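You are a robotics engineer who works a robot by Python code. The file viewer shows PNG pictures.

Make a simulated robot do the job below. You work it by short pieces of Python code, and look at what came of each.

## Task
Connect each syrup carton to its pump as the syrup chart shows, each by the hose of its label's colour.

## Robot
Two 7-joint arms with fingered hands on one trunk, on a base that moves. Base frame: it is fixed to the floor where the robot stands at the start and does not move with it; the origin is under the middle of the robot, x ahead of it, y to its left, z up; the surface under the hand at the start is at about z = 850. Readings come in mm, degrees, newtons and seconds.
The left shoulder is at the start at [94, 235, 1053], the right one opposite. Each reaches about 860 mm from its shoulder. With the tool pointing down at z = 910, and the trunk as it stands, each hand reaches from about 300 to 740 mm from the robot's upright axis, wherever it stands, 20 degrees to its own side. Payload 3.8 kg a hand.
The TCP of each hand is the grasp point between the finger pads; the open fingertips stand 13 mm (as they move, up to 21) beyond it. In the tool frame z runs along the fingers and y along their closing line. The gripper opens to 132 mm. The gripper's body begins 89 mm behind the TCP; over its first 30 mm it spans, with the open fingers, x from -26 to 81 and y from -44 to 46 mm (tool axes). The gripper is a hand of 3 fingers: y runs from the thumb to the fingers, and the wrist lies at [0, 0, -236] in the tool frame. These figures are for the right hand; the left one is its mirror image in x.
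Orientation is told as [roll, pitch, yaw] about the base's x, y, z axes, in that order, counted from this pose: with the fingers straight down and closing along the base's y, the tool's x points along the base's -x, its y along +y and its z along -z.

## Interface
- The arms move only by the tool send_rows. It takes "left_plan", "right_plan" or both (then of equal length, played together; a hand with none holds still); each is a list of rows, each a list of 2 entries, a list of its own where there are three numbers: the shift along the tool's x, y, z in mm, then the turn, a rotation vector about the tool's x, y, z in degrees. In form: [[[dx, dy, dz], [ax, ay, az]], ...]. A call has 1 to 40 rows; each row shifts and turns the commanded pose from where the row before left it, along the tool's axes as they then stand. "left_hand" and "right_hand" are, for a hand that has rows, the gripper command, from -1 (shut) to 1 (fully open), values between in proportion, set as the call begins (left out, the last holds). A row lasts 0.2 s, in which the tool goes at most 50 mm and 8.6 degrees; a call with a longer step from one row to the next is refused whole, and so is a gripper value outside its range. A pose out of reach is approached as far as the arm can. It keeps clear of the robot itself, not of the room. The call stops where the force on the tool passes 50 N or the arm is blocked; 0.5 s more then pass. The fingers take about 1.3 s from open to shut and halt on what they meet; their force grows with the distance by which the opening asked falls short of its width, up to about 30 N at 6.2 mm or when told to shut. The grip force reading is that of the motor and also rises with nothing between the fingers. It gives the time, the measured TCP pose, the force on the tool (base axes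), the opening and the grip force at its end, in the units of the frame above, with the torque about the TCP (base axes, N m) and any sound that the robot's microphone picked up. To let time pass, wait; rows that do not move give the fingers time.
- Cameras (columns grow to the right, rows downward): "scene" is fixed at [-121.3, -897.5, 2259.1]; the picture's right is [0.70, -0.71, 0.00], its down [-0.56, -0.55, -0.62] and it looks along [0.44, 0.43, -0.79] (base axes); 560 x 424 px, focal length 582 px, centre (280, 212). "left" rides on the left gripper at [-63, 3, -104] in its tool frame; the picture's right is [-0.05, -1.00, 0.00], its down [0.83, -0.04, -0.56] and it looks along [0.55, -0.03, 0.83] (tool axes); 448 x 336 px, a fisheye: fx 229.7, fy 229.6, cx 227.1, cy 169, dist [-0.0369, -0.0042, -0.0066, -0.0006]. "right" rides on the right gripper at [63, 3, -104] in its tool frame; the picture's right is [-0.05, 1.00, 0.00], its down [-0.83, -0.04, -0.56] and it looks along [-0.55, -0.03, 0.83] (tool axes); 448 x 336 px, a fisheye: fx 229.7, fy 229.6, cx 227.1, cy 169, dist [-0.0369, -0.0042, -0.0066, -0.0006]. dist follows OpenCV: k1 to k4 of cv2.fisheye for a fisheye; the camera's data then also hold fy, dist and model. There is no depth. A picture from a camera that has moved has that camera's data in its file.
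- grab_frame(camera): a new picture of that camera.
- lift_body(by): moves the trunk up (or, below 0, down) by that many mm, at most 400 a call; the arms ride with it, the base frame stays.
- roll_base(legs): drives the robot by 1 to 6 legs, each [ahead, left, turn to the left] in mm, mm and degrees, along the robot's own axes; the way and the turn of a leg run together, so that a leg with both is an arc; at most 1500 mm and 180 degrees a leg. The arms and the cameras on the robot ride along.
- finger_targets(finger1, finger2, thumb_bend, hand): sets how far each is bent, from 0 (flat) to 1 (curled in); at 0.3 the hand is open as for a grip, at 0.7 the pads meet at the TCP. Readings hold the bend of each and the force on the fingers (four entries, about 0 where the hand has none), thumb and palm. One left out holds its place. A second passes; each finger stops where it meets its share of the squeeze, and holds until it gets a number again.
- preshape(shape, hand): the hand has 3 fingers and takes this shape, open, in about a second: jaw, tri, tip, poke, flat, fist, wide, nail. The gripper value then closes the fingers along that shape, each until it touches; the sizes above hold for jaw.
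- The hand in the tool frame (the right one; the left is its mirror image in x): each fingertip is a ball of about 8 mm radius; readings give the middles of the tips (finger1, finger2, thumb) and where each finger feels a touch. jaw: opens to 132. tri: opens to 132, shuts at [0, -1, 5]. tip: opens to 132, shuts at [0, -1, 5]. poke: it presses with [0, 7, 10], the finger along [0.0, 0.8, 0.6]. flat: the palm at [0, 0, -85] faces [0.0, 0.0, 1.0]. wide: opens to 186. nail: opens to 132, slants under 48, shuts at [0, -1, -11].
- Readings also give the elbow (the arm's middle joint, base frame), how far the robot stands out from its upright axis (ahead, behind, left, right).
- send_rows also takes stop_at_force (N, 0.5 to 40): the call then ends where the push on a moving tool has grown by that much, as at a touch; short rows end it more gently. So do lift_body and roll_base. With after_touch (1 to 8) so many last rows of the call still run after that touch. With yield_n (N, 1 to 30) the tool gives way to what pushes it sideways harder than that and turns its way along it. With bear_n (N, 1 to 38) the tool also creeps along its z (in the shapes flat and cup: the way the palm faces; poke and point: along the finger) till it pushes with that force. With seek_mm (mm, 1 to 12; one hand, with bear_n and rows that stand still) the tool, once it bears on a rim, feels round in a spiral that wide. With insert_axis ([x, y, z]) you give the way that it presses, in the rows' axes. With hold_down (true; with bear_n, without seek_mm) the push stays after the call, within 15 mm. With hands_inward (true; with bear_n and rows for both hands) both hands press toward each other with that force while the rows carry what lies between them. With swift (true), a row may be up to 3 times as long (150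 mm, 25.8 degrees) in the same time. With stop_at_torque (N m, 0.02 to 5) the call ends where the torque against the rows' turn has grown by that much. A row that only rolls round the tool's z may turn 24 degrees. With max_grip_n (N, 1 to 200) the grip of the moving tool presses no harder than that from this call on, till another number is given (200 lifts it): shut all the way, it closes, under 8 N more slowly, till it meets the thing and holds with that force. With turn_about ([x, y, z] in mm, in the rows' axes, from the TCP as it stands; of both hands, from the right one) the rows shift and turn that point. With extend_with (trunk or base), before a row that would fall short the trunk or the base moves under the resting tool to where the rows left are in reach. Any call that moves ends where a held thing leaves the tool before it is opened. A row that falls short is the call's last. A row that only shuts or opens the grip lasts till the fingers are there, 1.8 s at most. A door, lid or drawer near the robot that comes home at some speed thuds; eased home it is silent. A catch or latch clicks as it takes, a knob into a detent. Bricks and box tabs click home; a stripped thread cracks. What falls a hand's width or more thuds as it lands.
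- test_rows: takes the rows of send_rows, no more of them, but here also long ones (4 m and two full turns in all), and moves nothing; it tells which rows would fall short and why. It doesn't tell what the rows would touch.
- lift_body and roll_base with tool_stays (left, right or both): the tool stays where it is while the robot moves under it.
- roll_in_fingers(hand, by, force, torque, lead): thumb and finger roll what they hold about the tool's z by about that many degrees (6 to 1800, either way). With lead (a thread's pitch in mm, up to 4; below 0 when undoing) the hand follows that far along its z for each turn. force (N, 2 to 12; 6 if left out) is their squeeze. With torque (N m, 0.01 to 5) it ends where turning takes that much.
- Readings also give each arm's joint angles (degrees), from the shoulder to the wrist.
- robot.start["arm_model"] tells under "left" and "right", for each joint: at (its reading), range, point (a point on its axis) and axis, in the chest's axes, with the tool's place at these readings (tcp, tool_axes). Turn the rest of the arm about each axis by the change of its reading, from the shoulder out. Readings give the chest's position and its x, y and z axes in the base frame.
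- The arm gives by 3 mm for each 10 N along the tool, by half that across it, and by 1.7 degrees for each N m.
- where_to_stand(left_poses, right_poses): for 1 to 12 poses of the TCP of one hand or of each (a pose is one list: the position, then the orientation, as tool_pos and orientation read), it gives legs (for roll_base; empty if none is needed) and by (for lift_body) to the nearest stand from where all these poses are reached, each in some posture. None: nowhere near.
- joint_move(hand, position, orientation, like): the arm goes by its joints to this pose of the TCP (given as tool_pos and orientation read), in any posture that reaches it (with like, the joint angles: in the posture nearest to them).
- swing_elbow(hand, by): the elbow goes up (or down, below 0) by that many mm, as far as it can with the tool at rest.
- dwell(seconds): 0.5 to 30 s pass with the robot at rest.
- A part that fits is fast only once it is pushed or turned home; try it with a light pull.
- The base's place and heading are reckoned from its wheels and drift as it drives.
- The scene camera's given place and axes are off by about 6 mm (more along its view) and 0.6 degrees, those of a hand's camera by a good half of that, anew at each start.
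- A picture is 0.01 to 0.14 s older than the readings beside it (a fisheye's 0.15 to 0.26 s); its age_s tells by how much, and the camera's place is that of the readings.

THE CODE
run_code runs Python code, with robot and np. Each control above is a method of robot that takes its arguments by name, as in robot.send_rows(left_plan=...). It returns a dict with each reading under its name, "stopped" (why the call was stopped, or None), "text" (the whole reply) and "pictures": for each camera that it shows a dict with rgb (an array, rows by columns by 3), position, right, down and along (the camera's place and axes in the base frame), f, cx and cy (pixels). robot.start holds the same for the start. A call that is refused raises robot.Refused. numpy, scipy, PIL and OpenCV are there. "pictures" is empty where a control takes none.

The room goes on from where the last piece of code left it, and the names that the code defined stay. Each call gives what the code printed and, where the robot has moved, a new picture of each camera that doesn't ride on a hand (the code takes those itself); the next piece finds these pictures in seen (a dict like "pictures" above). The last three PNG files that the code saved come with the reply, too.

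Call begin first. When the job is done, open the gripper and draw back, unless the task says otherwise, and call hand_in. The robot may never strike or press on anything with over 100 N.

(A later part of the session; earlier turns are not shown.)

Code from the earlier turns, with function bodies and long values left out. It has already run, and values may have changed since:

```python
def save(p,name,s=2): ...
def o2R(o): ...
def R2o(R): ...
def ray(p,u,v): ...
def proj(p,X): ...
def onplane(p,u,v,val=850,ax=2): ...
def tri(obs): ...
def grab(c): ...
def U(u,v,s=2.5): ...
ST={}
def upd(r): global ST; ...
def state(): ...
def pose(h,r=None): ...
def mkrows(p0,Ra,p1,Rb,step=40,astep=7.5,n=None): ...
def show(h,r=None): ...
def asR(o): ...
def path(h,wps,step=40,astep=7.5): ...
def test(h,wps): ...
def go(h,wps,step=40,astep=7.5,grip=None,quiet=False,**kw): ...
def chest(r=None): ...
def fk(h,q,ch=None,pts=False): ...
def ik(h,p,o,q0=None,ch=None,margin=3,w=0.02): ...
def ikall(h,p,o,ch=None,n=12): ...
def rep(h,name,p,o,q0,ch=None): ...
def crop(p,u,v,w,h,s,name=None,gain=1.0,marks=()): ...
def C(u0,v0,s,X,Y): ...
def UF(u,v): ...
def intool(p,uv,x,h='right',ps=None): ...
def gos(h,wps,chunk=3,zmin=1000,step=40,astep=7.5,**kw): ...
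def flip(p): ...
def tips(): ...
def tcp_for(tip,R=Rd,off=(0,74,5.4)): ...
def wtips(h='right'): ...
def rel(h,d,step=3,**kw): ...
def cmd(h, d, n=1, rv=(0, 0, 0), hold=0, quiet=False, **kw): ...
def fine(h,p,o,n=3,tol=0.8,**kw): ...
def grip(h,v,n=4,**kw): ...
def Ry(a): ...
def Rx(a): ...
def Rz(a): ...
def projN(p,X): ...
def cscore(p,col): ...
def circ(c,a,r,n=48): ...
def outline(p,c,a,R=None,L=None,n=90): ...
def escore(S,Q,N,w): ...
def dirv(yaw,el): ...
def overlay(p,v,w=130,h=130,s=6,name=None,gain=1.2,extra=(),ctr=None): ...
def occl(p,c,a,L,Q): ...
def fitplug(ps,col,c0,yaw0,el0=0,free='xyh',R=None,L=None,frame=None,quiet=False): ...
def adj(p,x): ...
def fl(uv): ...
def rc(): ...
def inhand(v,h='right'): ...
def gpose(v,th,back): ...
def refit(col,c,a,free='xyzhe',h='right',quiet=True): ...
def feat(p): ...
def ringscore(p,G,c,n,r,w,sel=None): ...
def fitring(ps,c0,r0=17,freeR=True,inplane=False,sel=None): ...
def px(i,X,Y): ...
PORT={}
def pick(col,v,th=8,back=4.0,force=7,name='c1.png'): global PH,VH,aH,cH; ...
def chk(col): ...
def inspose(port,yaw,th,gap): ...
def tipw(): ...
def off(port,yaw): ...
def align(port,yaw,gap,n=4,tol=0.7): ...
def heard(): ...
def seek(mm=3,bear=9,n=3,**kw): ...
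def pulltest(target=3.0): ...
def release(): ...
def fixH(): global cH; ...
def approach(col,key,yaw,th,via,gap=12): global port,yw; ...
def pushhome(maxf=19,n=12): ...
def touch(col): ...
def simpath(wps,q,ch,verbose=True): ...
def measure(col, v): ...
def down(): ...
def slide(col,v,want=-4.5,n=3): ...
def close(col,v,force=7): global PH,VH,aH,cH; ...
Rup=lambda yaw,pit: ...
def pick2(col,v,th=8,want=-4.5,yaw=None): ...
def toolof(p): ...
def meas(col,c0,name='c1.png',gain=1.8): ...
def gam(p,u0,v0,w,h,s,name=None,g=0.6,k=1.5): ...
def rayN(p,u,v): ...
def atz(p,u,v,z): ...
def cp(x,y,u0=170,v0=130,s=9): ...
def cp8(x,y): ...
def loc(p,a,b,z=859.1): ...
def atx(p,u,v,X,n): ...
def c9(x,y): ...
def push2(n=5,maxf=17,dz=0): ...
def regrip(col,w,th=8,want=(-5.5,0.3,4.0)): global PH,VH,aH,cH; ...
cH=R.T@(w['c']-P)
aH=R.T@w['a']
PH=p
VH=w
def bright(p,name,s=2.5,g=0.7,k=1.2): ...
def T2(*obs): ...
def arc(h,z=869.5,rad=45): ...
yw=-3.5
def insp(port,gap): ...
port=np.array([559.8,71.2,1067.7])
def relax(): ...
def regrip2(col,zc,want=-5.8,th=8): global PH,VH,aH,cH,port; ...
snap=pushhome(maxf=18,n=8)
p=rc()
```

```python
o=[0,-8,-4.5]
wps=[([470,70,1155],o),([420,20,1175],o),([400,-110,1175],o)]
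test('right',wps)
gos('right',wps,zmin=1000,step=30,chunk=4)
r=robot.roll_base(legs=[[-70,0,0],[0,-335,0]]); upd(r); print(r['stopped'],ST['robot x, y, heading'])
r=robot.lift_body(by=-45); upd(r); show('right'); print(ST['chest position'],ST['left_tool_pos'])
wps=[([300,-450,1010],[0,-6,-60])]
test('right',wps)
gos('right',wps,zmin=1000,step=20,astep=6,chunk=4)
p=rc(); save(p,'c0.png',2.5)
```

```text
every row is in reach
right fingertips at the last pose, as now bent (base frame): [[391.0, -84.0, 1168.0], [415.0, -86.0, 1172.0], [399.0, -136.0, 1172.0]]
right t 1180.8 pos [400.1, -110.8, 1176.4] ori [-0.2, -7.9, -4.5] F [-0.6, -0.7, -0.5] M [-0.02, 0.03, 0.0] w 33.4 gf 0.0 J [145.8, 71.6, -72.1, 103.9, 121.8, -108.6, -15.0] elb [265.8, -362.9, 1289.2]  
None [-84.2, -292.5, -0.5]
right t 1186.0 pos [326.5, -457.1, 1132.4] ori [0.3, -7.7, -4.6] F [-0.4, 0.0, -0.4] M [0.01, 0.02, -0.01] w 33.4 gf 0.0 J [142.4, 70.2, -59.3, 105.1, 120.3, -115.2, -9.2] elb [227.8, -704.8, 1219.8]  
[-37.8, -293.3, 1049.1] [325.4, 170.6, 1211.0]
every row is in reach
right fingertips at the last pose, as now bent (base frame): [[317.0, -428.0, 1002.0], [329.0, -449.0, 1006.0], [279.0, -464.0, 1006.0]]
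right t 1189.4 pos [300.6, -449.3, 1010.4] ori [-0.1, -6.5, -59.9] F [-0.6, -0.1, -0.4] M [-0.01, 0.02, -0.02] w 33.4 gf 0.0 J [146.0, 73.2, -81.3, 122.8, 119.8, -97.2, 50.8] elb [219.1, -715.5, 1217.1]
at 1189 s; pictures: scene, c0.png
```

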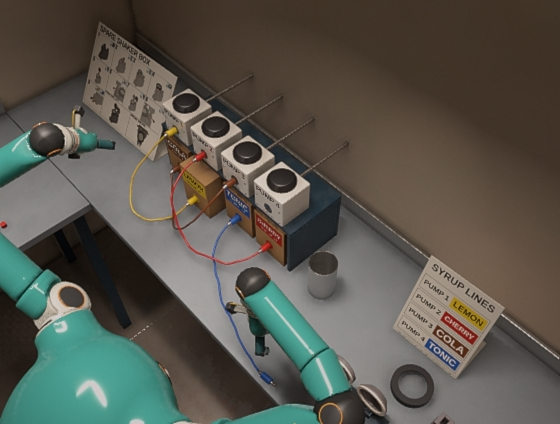

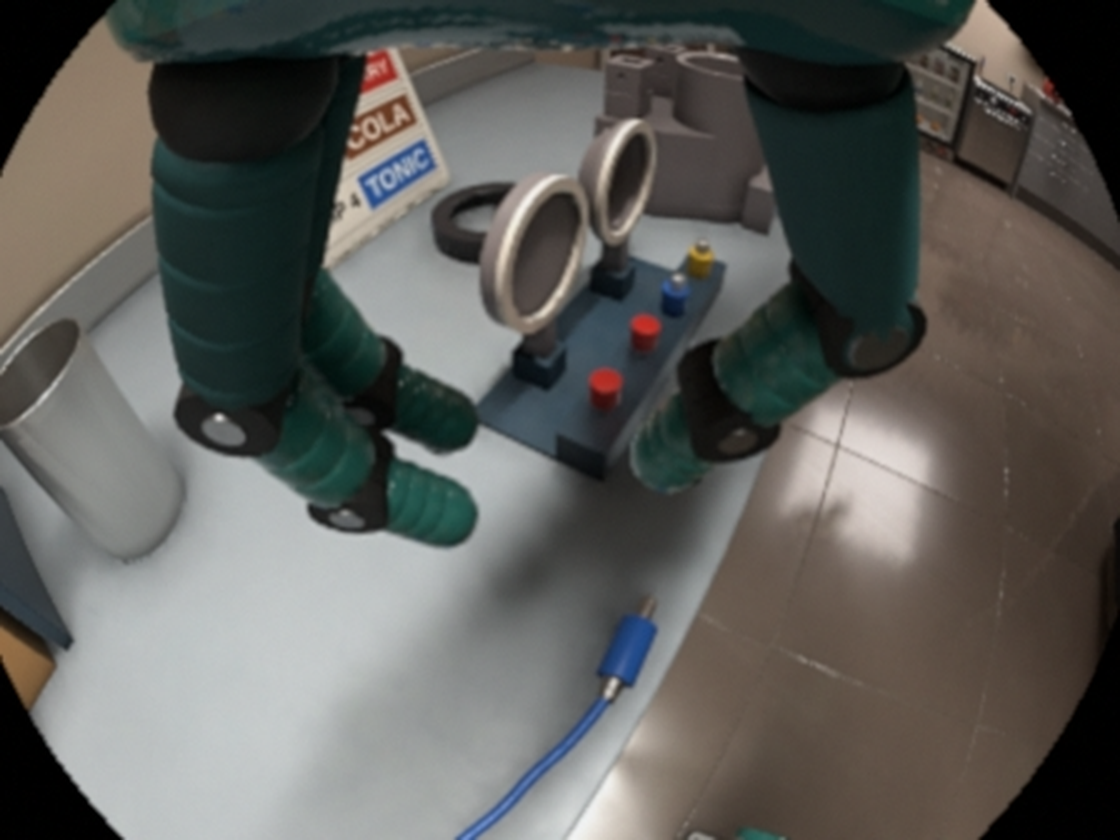

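```python
A,B,hd,l=loc(p,(617,678),(641,620)); print(A,B,hd,l)
print('edge',[atz(p,q[0]/2.5,q[1]/2.5,851) for q in [(700,610),(622,750)]])
v=fitplug(p,'blue',(A+B)/2,hd)
o=[0,-6,v['h']]
wps=[(v['c']+[0,0,60],o)]
test('right',wps+[(v['c']+[0,3,6],o)])
gos('right',wps,zmin=1000,step=12,astep=5,chunk=4,stop_at_force=4)
grip('right',-0.55,3)
p=rc(); v=fitplug(p,'blue',v['c'],v['h']); overlay(p,v,200,170,5,'c0.png')
```

```text
[ 271.7 -450.1  859.1] [ 273.4 -480.5  859.1] -86.87787698113004 30.44928313853645
edge [array([ 248.4, -500. ,  851. ]), array([ 254.6, -421.5,  851. ])]
fit blue [ 272.9 -463.7  859.1] yaw -88.6 el 0.0 R 8.55 L 30.0 score 1.97
every row is in reach
right fingertips at the last pose, as now bent (base frame): [[298.0, -449.0, 857.0], [298.0, -473.0, 860.0], [247.0, -462.0, 860.0]]
right t 1194.6 pos [270.7, -463.7, 918.2] ori [-0.2, -5.7, -88.6] F [-0.4, -0.5, 1.0] M [0.03, -0.04, 0.01] w 33.4 gf 0.0 J [139.1, 75.9, -89.1, 135.1, 112.1, -86.1, 84.0] elb [223.7, -731.0, 1191.2]  
right t 1195.4 pos [270.7, -463.8, 918.7] ori [-0.2, -5.6, -88.6] F [-0.3, -0.4, 0.9] M [0.0, 0.0, -0.01] w 31.1 gf 0.1 J [139.1, 75.9, -89.0, 135.1, 112.1, -86.2, 83.9] elb [223.7, -731.0, 1191.2]  
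   tips [[12.5, 23.1, 5.6], [-11.3, 22.2, 4.8], [0.4, -24.1, 4.0]] [0.1, 0.0, 0.0, 0.0, 0.0, 0.0]
fit blue [ 274.3 -462.9  859.1] yaw -88.8 el 0.0 R 8.55 L 30.0 score 1.43
crop origin 120 141 scale 5
at 1195 s; pictures: scene, c0.png
```

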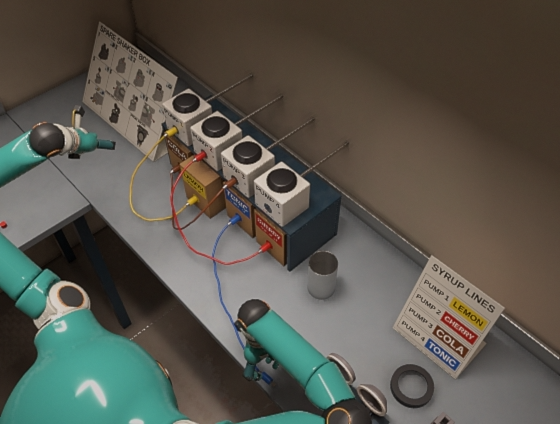

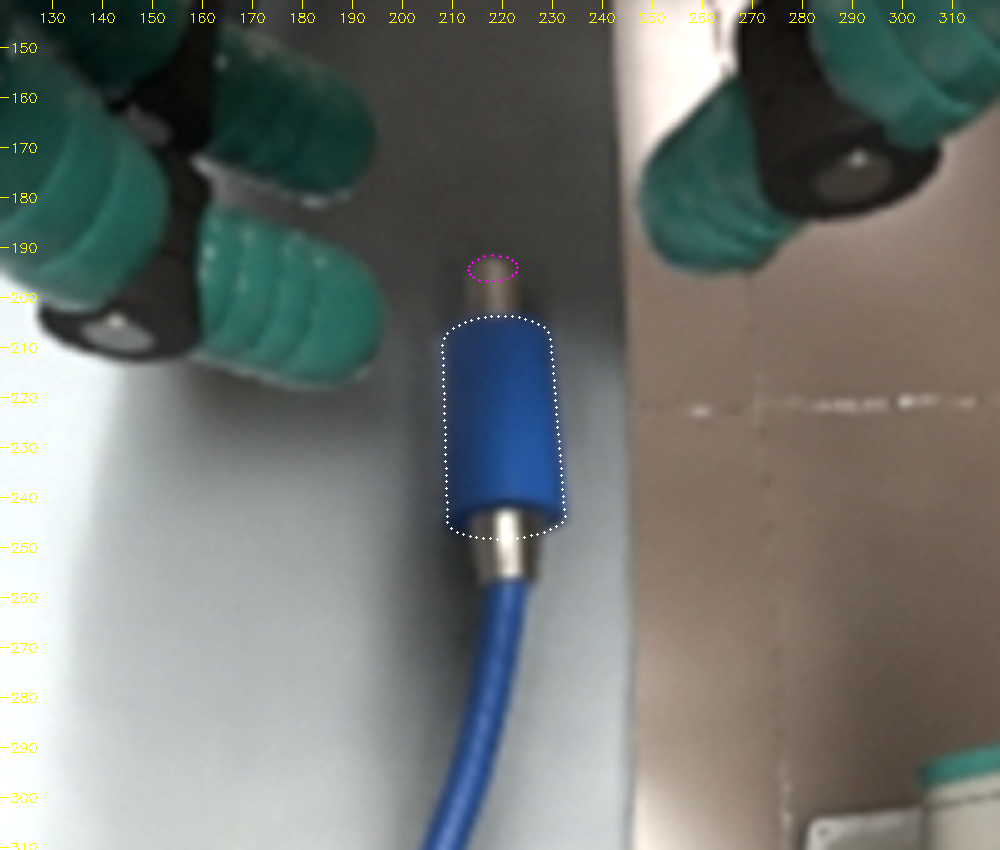

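```python
res=pick2('blue',v,th=6,want=-3.3)
print('cH',cH,'aH',aH,ST['right_grip_width'],ST['right_finger forces'])
```

```text
right t 1197.8 pos [273.5, -458.3, 886.7] ori [0.0, -6.2, -89.1] F [0.3, -0.1, 0.4] M [0.0, 0.0, -0.05] w 30.0 gf 0.0 J [135.3, 73.2, -91.0, 136.1, 106.4, -83.3, 87.4] elb [236.8, -724.0, 1177.9]  
fit blue [ 273.1 -463.3  859.1] yaw -88.8 el 0.0 R 8.55 L 30.0 score 1.09
right t 1199.1 pos [274.6, -459.5, 870.6] ori [0.2, -5.5, -88.5] F [0.3, 0.7, -0.1] M [0.0, -0.02, -0.02] w 30.0 gf 0.2 J [133.0, 73.4, -91.7, 137.0, 103.5, -81.5, 87.5] elb [241.0, -728.8, 1171.9]  
down z 865.6 [-0.13, -0.41, 2.14]
  in tool: c [-3.3  0.7  6.1] a [-0.995, 0.002, 0.098] tilt 5.6 side 0.1
press [-0.13, -0.41, 2.14]
right t 1203.6 pos [274.3, -459.2, 865.5] ori [0.2, -5.5, -88.8] F [0.3, 0.4, 1.6] M [0.06, -0.03, -0.01] w 14.2 gf 6.8 J [132.4, 73.1, -91.9, 137.0, 102.8, -81.3, 87.8] elb [235.7, -723.5, 1168.3]  
   tips [[12.1, 15.8, 4.7], [-12.2, 15.9, 5.2], [0.0, -13.6, 4.3]] [5.8, 2.8, 0.0, 0.1, 6.3, 0.0]
  in tool: c [-3.4  2.6  6.1] a [-0.995, 0.023, 0.096] tilt 5.5 side 1.3
crop origin 155 125 scale 6
[[12.8, 10.7, 8.6], [-11.0, 9.4, 6.4], [-0.1, -8.0, 5.0]]
cH [-3.4  2.6  6.1] aH [-1.   0.   0.1] 14.2 [5.8, 2.8, 0.0, 0.1, 6.3, 0.0]
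at 1204 s; pictures: scene, c1.png
```

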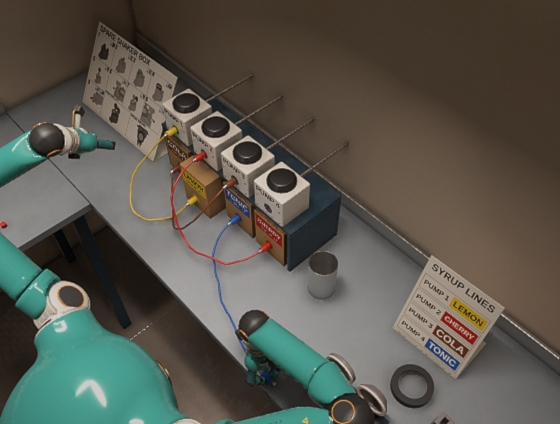

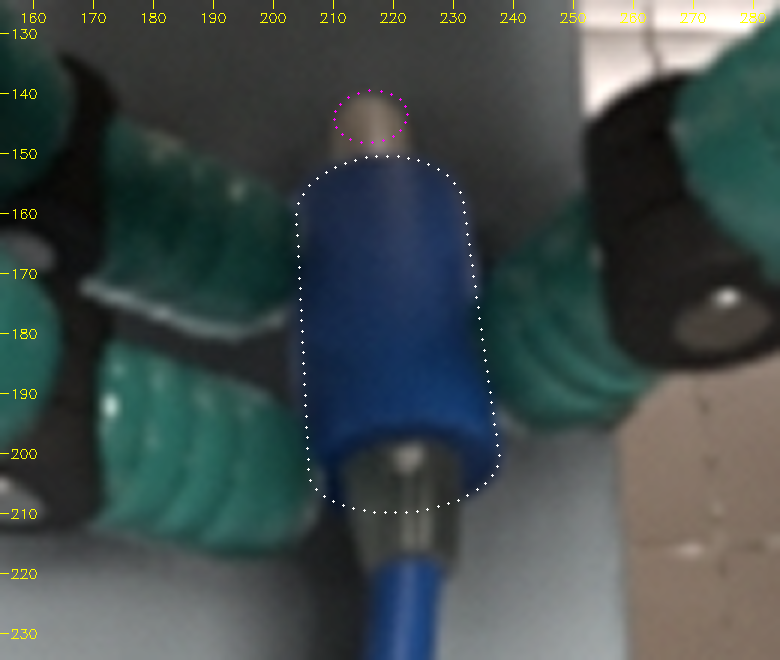

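```python
fixH()
P,R=pose('right')
go('right',[(P+[3,6,18],ST['right_orientation'])],step=5)
chk('blue')
wps=[([300,-420,940],[0,-6,-80]),([335,-370,1020],[0,-6,-55]),([350,-330,1080],[0,-6,-25]),([350,-320,1090],[0,-6,-8])]
test('right',wps)
gos('right',wps,zmin=1000,step=14,astep=4,chunk=5)
p,vv=chk('blue'); save(p,'c0.png',2.5)
```

```text
cH [-3.4  2.6  6.2]
right t 1204.8 pos [277.6, -453.9, 884.2] ori [0.1, -5.6, -88.8] F [0.2, -0.7, -0.5] M [-0.02, 0.01, 0.01] w 14.2 gf 7.4 J [134.2, 72.5, -90.2, 135.4, 105.9, -83.1, 87.2] elb [239.1, -721.4, 1175.8]  
   plug pixel shift [-0.2  0.2] w 14.2 score 0.90
every row is in reach
right fingertips at the last pose, as now bent (base frame): [[340.0, -302.0, 1083.0], [364.0, -306.0, 1085.0], [348.0, -334.0, 1085.0]]
right t 1212.8 pos [350.0, -320.2, 1087.8] ori [0.0, -6.1, -7.9] F [0.5, 0.0, -0.2] M [0.0, 0.02, -0.02] w 13.4 gf 7.1 J [145.1, 49.4, -69.3, 96.0, 115.8, -105.0, 1.3] elb [274.8, -597.6, 1231.3]  
   plug pixel shift [0.3 1. ] w 13.4 score 1.81
at 1213 s; pictures: scene, c0.png
```

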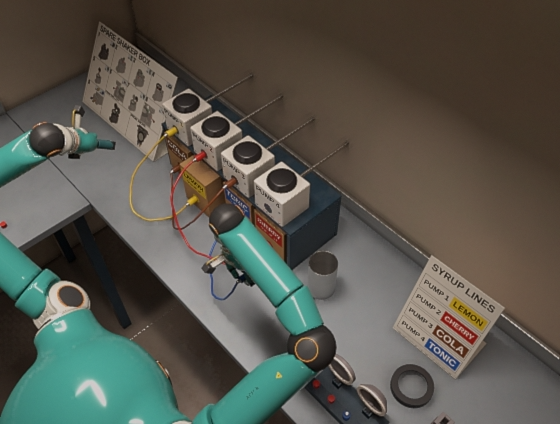

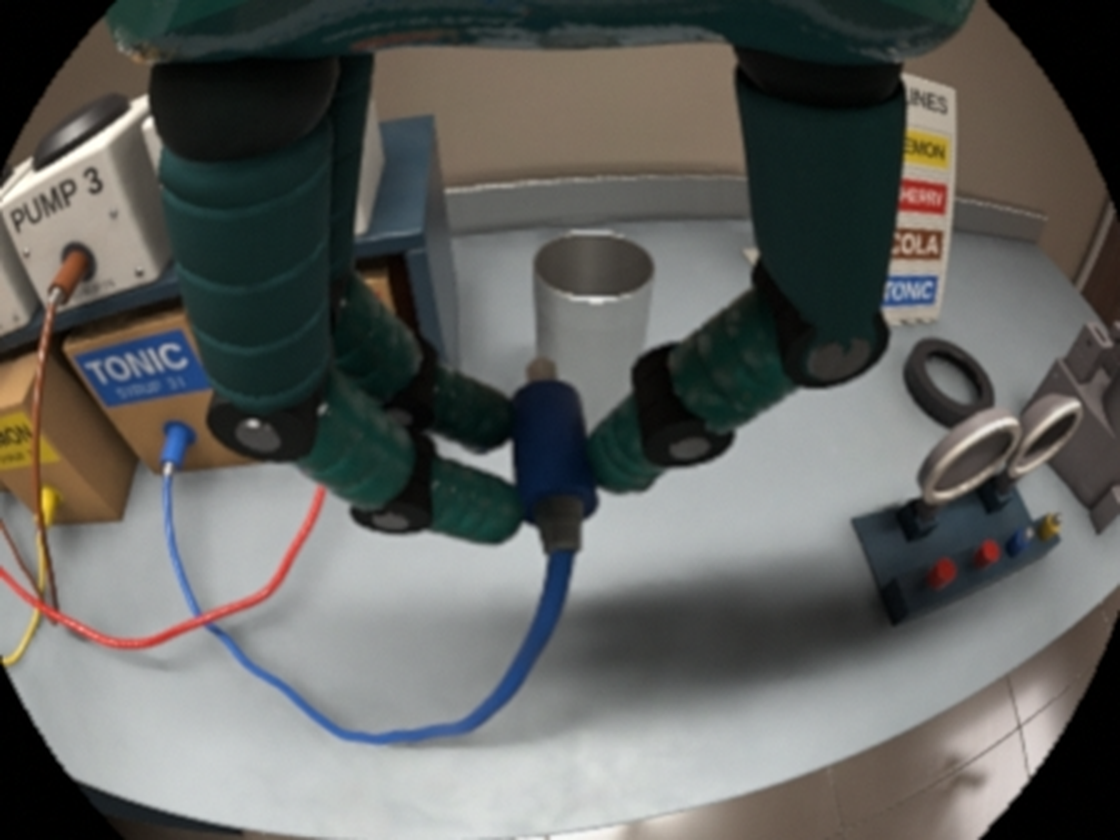

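```python
r=robot.roll_base(legs=[[0,120,0],[60,0,0]]); upd(r); show('right'); print(ST['robot x, y, heading'])
r=robot.lift_body(by=35,tool_stays='right'); upd(r)
p,vv=chk('blue'); save(p,'c0.png',2); p00=p
port=PORT['p4']+[0,2,0]
r1=fitring([p],port,14.8,freeR=False,inplane=True); print(r1, fitring([p],port,14.8,freeR=False))
port=r1[0]; yw=-3.5; D=dirv(yw,0)
q=insp(port,45); print(q)
test('right',[q,insp(port,-25)])
```

```text
right t 1215.4 pos [412.2, -198.6, 1088.8] ori [0.0, -6.0, -8.0] F [-0.5, -0.4, -0.8] M [0.0, 0.03, 0.04] w 14.5 gf 7.3 J [145.1, 49.4, -69.3, 96.0, 115.8, -105.0, 1.3] elb [336.1, -474.7, 1231.0]  
[-20.4, -171.9, -0.5]
   plug pixel shift [0.4 0.9] w 14.5 score 1.93
(array([ 542.9, -199.8, 1070. ]), 14.8, np.float64(2.19974088203972)) (array([ 544.3, -199.9, 1069.2]), 14.8, np.float64(2.205966491314362))
(array([ 464.9, -197.6, 1075.8]), [0, np.float64(-5.504556991716832), np.float64(-4.80170609376305)])
every row is in reach
right fingertips at the last pose, as now bent (base frame): [[524.0, -186.0, 1070.0], [548.0, -187.0, 1072.0], [534.0, -217.0, 1072.0]]
at 1217 s; pictures: scene, c0.png
```

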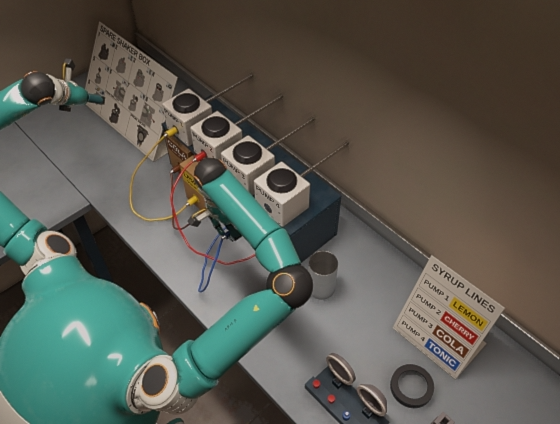

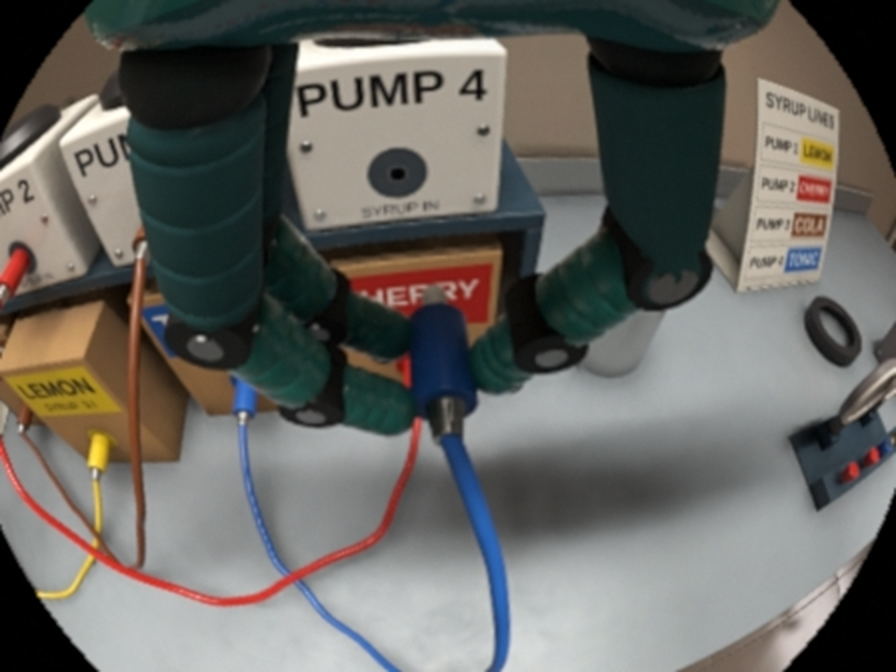

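```python
port=np.array([543.8,-199.8,1069.3])
gos('right',[insp(port,45)],zmin=1000,step=12,astep=3,chunk=4,stop_at_force=5)
p,vv=chk('blue'); pa=p
print(fitring([p],port,14.8,freeR=False,inplane=True), fitring([p00,p],port,14.8,freeR=False))
gos('right',[insp(port,14)],zmin=1000,step=6,astep=3,chunk=4,stop_at_force=3)
p,vv=chk('blue')
r1=fitring([p],port,14.8,freeR=False,inplane=True,sel=lambda d:d[:,2]>-7); r2=fitring([p00,pa,p],port,14.8,freeR=False,sel=lambda d:d[:,2]>-7); print(r1, r2, off(r1[0],yw))
overlay(p,vv,160,150,6,'c1.png',1.3,projN(p,r1[0][None]) )
```

```text
right t 1219.8 pos [465.1, -197.1, 1074.1] ori [0.0, -5.9, -4.9] F [0.5, -0.5, -0.5] M [0.0, -0.01, 0.02] w 14.5 gf 7.4 J [135.9, 46.4, -72.6, 89.2, 108.6, -100.7, -10.2] elb [347.2, -468.9, 1239.2]  
   plug pixel shift [0.3 0.7] w 14.5 score 1.69
(array([ 543.8, -200. , 1070.3]), 14.8, np.float64(2.0525772886687617)) (array([ 545.9, -200.1, 1068.7]), 14.8, np.float64(2.0818016568910784))
right t 1221.9 pos [496.5, -199.8, 1077.2] ori [-0.1, -5.1, -4.9] F [-0.7, -1.1, 0.0] M [0.01, 0.01, -0.01] w 14.1 gf 7.2 J [136.1, 44.4, -74.5, 80.9, 107.7, -101.2, -16.7] elb [347.2, -457.2, 1236.4]  
   plug pixel shift [0.2 0.7] w 14.1 score 1.40
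(array([ 543.8, -199.7, 1071.9]), 14.8, np.float64(1.5974937767596027)) (array([ 548.6, -200.2, 1067.6]), 14.8, np.float64(1.853072544855659)) [-14.2  -0.6  -0.7]
crop origin 140 106 scale 6
at 1222 s; pictures: scene, c1.png
```

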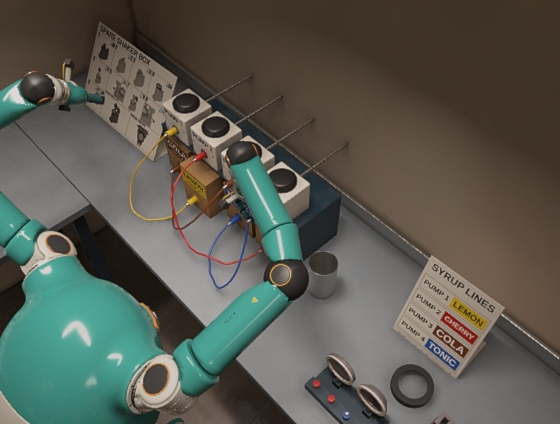

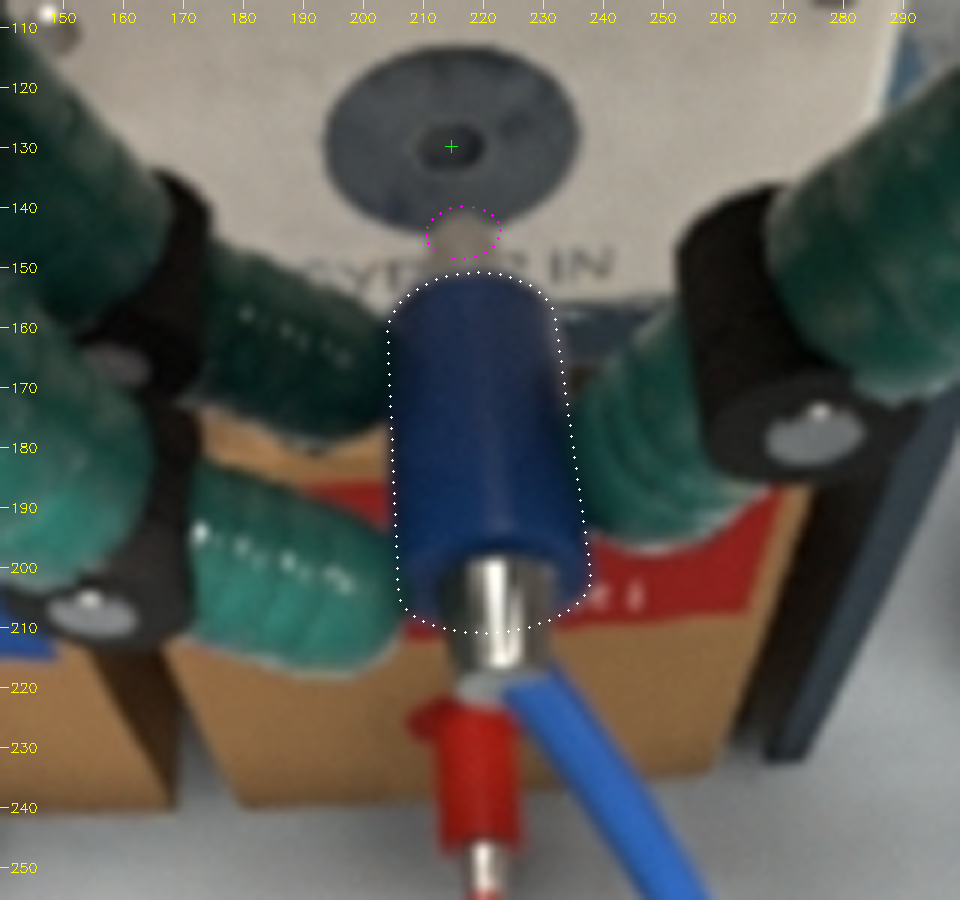

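```python
port=np.array([547.6,-200.0,1068.4])
touch('blue')
print(ST['right_wrist_force'],ST['right_touch'],ST['right_finger forces'])
p=rc(); gam(p,165,105,110,110,9,'c0.png',g=0.7,k=1.5)
```

```text
off [-5.2  1.   0.1]
touch off [3.6 0.1 0.1] True
   plug pixel shift [0.2 1.5] w 14.0 score 1.06
ring now [ 547.6 -199.8 1068.1] off to it [ 3.7 -0.1  0.4]
crop origin 157 100 scale 6
[-1.4, -0.8, 0.2] [[10.7, 9.3, 5.6], [-10.9, 10.6, 6.7], [0.6, -7.9, 5.7]] [2.9, 2.9, 0.0, 0.0, 5.8, 0.1]
at 1226 s; pictures: scene, c1.png, c0.png
```

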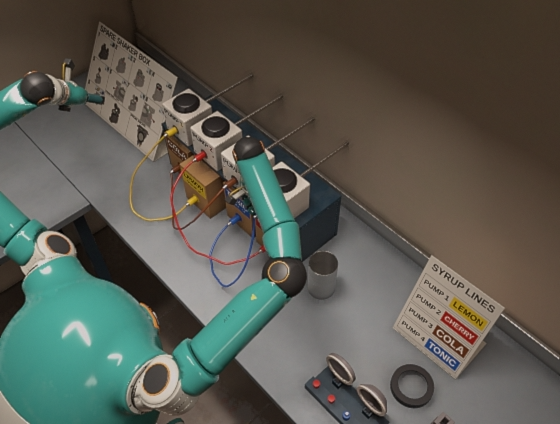

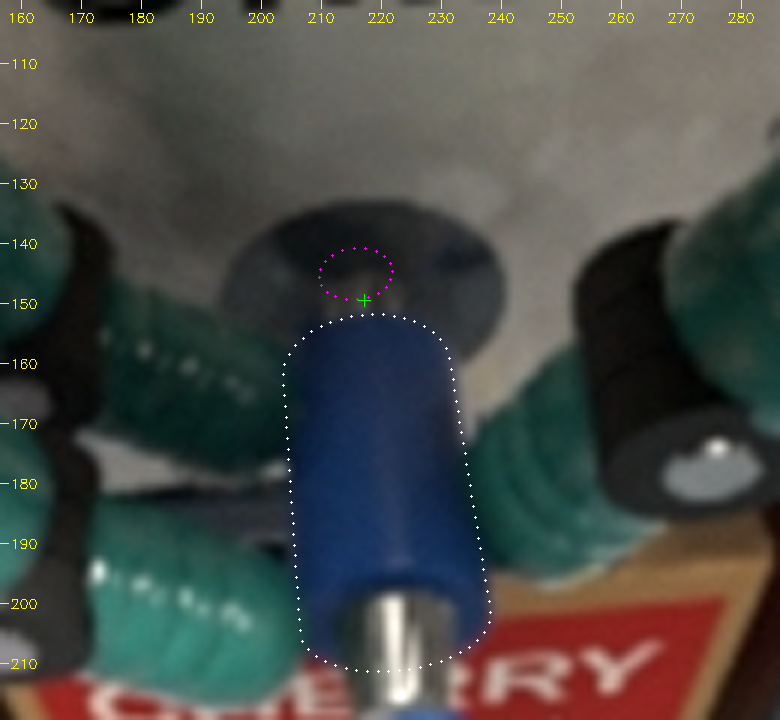

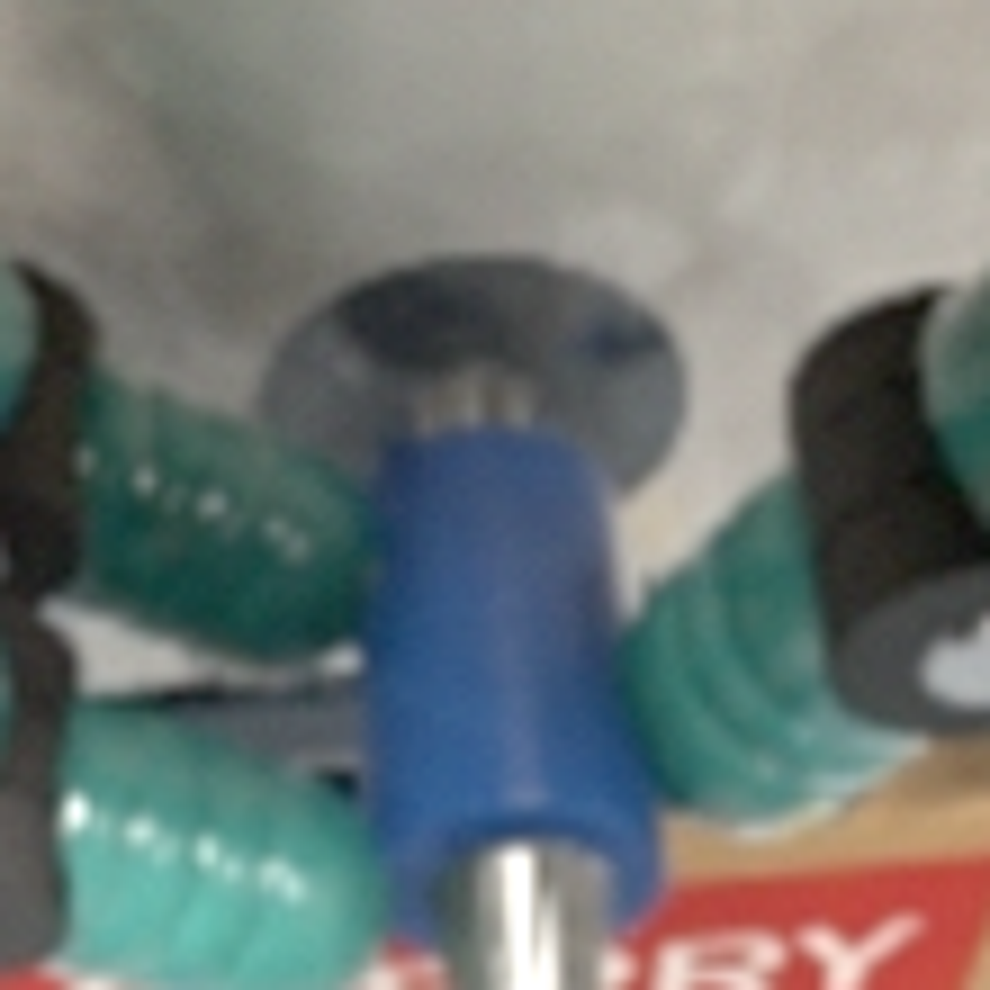

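```python
snap=pushhome(maxf=9.5,n=8)
print(snap, ST['right_tool_pos'],ST['right_touch'],ST['right_grip_width'])
p,vv=chk('blue'); gam(p,165,105,110,110,9,'c0.png',g=0.7,k=1.5)
```

```text
off [5.  1.6 0.7] F [-4.1 -0.7 -0.1] ori [0.1, -5.1, -5.1] fing [4.6, 3.8, 0.1, 0.0, 9.7] 
  off [5.4 1.5 0.9] F [-6.1 -1.1 -0.1] ori [0.1, -5.0, -5.1] fing [8.0, 6.2, 0.0, 0.0, 15.4] 
  off [8.3 0.2 1. ] F [-6.8 -1.1 -0.1] ori [0.1, -5.0, -5.0] fing [7.7, 6.7, 0.0, 0.0, 15.3] 
  off [8.8 0.1 0.7] F [-9.8 -0.4  0.2] ori [0.1, -4.8, -4.7] fing [7.8, 7.4, 0.1, 0.0, 15.5] 
False [523.3, -201.0, 1075.3] [[10.3, 9.4, 5.5], [-11.2, 8.8, 6.0], [-0.8, -8.0, 6.5]] 13.1
   plug pixel shift [0.8 3. ] w 13.1 score 0.96
at 1232 s; pictures: scene, c0.png
```

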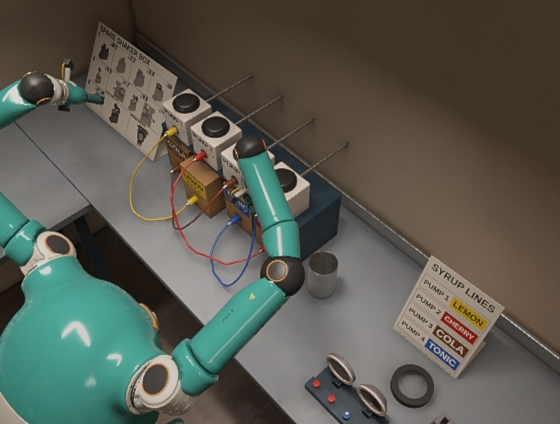

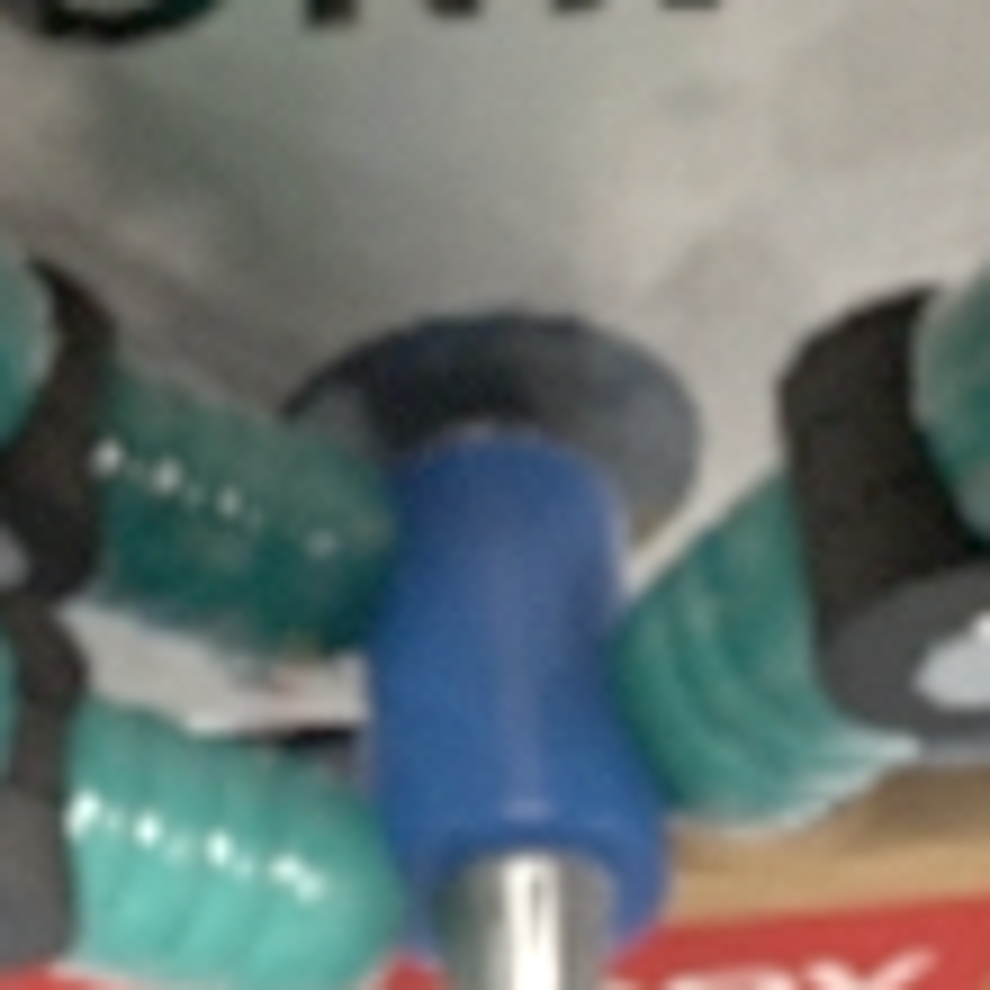

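```python
snap=push2(1,12)
if not snap: w=regrip2('blue',1068.4)
```

```text
off [9.5 1.  1. ] F [-12.1   0.1   0.3] fing [7.8, 7.6, 0.1, 0.0, 15.0] w 13.1 
right t 1238.4 pos [523.6, -199.8, 1075.5] ori [0.0, -5.0, -4.7] F [0.4, -0.3, 0.4] M [0.0, 0.03, -0.02] w 24.8 gf 0.0 J [135.3, 41.9, -74.5, 73.9, 105.6, -101.9, -21.9] elb [356.0, -447.1, 1232.7]  
   tips [[12.6, 21.2, 4.5], [-12.6, 20.9, 5.7], [0.0, -22.1, 5.8]] [0.1, 0.1, 0.0, 0.0, 0.1, 0.1]
ring (array([ 543.5, -198.4, 1071.2]), 14.8, np.float64(1.07515285490449))
fit blue [ 525.4 -197.6 1068.4] yaw -3.0 el 0.0 R 8.55 L 30.0 score 1.18
right t 1240.1 pos [518.6, -197.6, 1072.5] ori [0.1, -8.0, -3.4] F [-0.6, 0.0, -0.1] M [0.01, 0.0, -0.02] w 24.8 gf 0.1 J [135.2, 43.5, -74.2, 79.0, 103.6, -99.9, -20.0] elb [351.8, -454.4, 1232.9]  
  in tool [-3.7 -1.2  4.7]
  in tool [-5.6  0.9  5. ]
right t 1243.7 pos [518.8, -198.6, 1072.7] ori [0.1, -8.0, -3.4] F [0.6, 0.0, 0.5] M [0.0, 0.01, -0.01] w 11.0 gf 6.7 J [135.0, 43.7, -74.1, 79.3, 103.6, -99.9, -20.0] elb [350.2, -459.0, 1231.9]  
   mean F [-0.33, 0.27, 0.02] fing [2.9, 4.8, 0.0, 0.1, 7.5, 0.0] 
cH [-5.6  1.4  5.1] aH [-1.   0.   0.1] w 11.0 [[7.7, 9.5, 5.8], [-11.3, 8.6, 6.0], [-0.1, -7.8, 4.7]] off [6.4 1.4 0. ]
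crop origin 155 109 scale 7
at 1244 s; pictures: scene, c1.png
```

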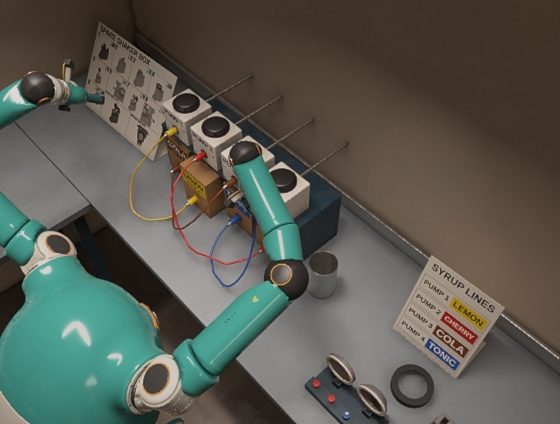

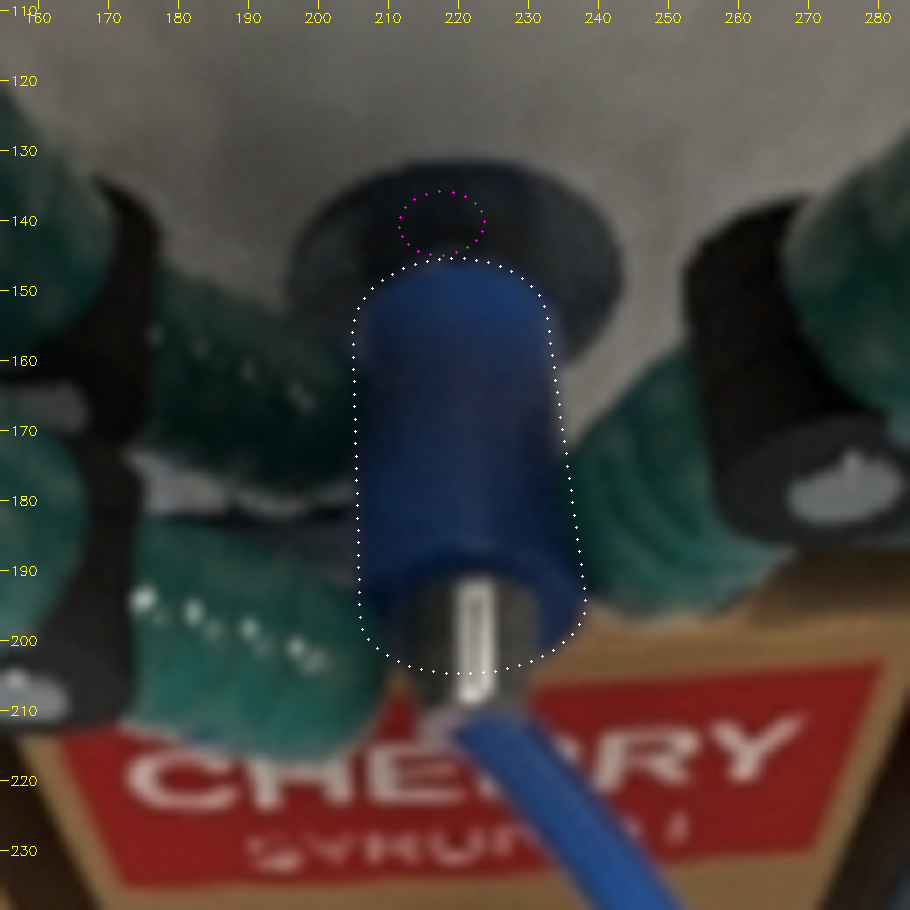

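```python
snap=pushhome(maxf=19,n=9)
print(snap, ST['right_tool_pos'],ST['right_touch'],ST['right_grip_width'])
p=rc(); gam(p,170,110,110,110,9,'c0.png',g=0.7,k=1.6)
```

```text
off [ 6.3  1.8 -0.9] F [-3.   0.1 -0.2] ori [0.2, -8.0, -3.2] fing [4.8, 6.3, 0.1, 0.0, 11.0] 
  off [ 6.8  1.5 -1.6] F [-6.7  0.6  0.3] ori [0.2, -7.9, -3.2] fing [5.3, 6.1, 0.0, 0.0, 11.5] 
  off [ 7.3  1.7 -1.5] F [-10.7   0.2   0.3] ori [0.0, -7.8, -3.2] fing [9.4, 8.8, 0.0, 0.1, 18.2] 
  off [8.3 0.6 0.6] F [-14.2   0.    0.4] ori [0.1, -7.6, -3.2] fing [10.6, 8.5, 0.0, 0.0, 18.4] 
  off [ 9.4  1.6 -1.2] F [-16.5  -0.6   0.2] ori [0.0, -7.6, -3.0] fing [11.0, 8.4, 0.1, 0.0, 19.2] 
  off [11.9  1.5  0.4] F [-13.9  -1.1  -0.2] ori [0.0, -7.7, -3.0] fing [10.2, 9.2, 0.0, 0.0, 19.4] 
['heard: snap']
True [524.3, -199.1, 1073.3] [[8.3, 10.0, 5.6], [-10.7, 9.3, 6.6], [-0.1, -7.8, 5.2]] 10.1
at 1252 s; pictures: scene, c0.png
```

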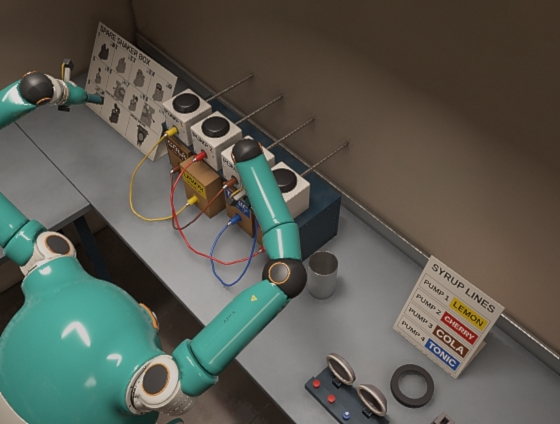

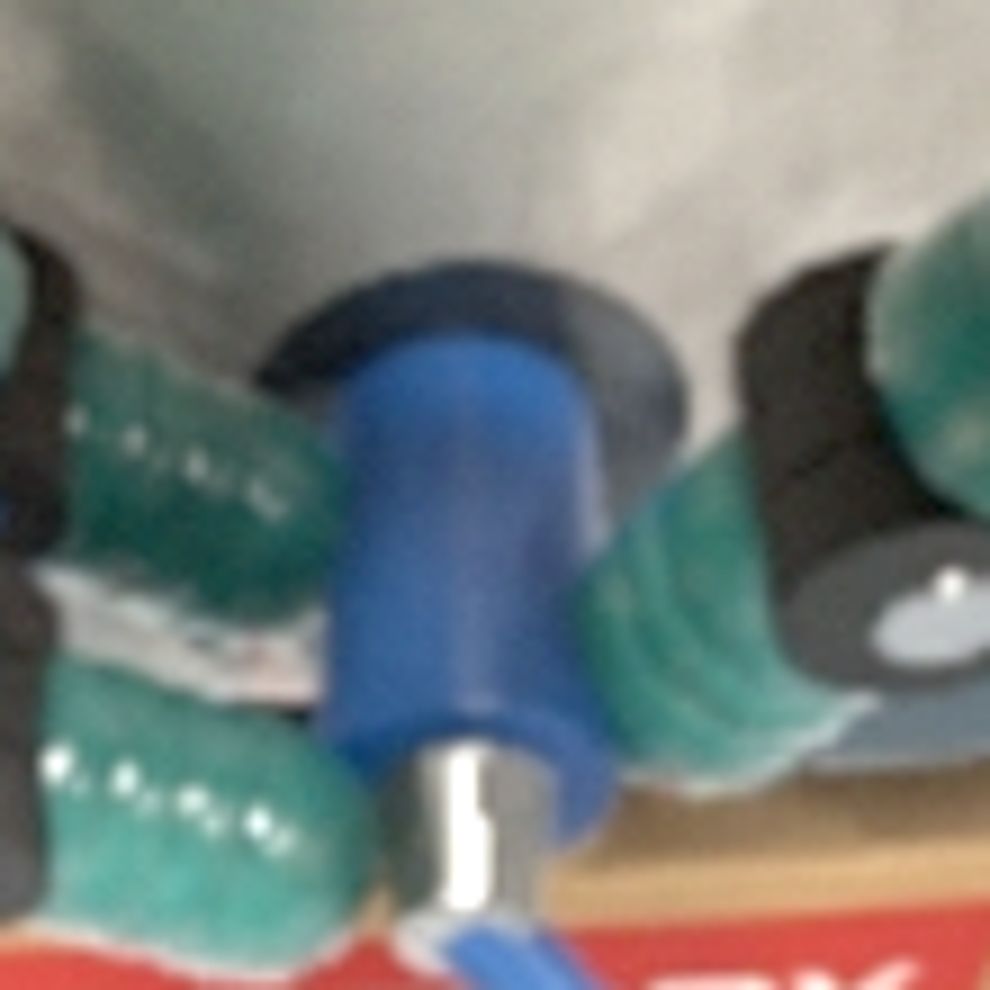

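```python
cmd('right',D*1.2,n=1,hold=3); heard()
pulltest()
release()
p=rc(); bright(p,'c0.png')
```

```text
right t 1252.8 pos [524.5, -199.0, 1073.2] ori [0.0, -7.6, -3.1] F [-16.8, -2.4, -0.3] M [-0.02, 0.06, 0.02] w 10.1 gf 17.9 J [134.8, 42.4, -74.2, 76.1, 103.2, -100.4, -22.3] elb [355.1, -447.5, 1226.5]  
   mean F [-16.41, -2.26, 0.08] fing [10.4, 9.0, 0.1, 0.0, 20.4, 0.1] 
  pull -14.0 N depth 12.0;  pull -8.8 N depth 11.7;  pull -4.5 N depth 11.4;  pull -1.1 N depth 11.7;  pull 2.4 N depth 11.4;  pull 2.2 N depth 11.4;  pull 4.8 N depth 11.3;
right t 1263.2 pos [523.7, -199.3, 1072.0] ori [0.2, -8.2, -3.3] F [0.2, -0.2, 0.7] M [-0.01, -0.02, 0.02] w 32.6 gf 0.0 J [134.7, 43.2, -73.8, 78.0, 102.8, -100.1, -21.0] elb [357.6, -450.7, 1227.4]  
   tips [[12.1, 25.0, 4.7], [-12.3, 24.2, 4.9], [-0.1, -26.2, 4.5]] [0.0, 0.1, 0.1, 0.0, 0.0, 0.0]
right t 1266.1 pos [490.2, -197.3, 1115.5] ori [0.2, -8.3, -3.3] F [0.2, -0.6, 0.0] M [-0.01, 0.01, -0.03] w 32.6 gf 0.0 J [138.6, 44.2, -70.7, 80.3, 106.3, -104.7, -17.2] elb [344.7, -455.8, 1248.5]  
   mean F None fing [0.0, 0.0, 0.1, 0.0, 0.0, 0.0]
at 1266 s; pictures: scene, c0.png
```

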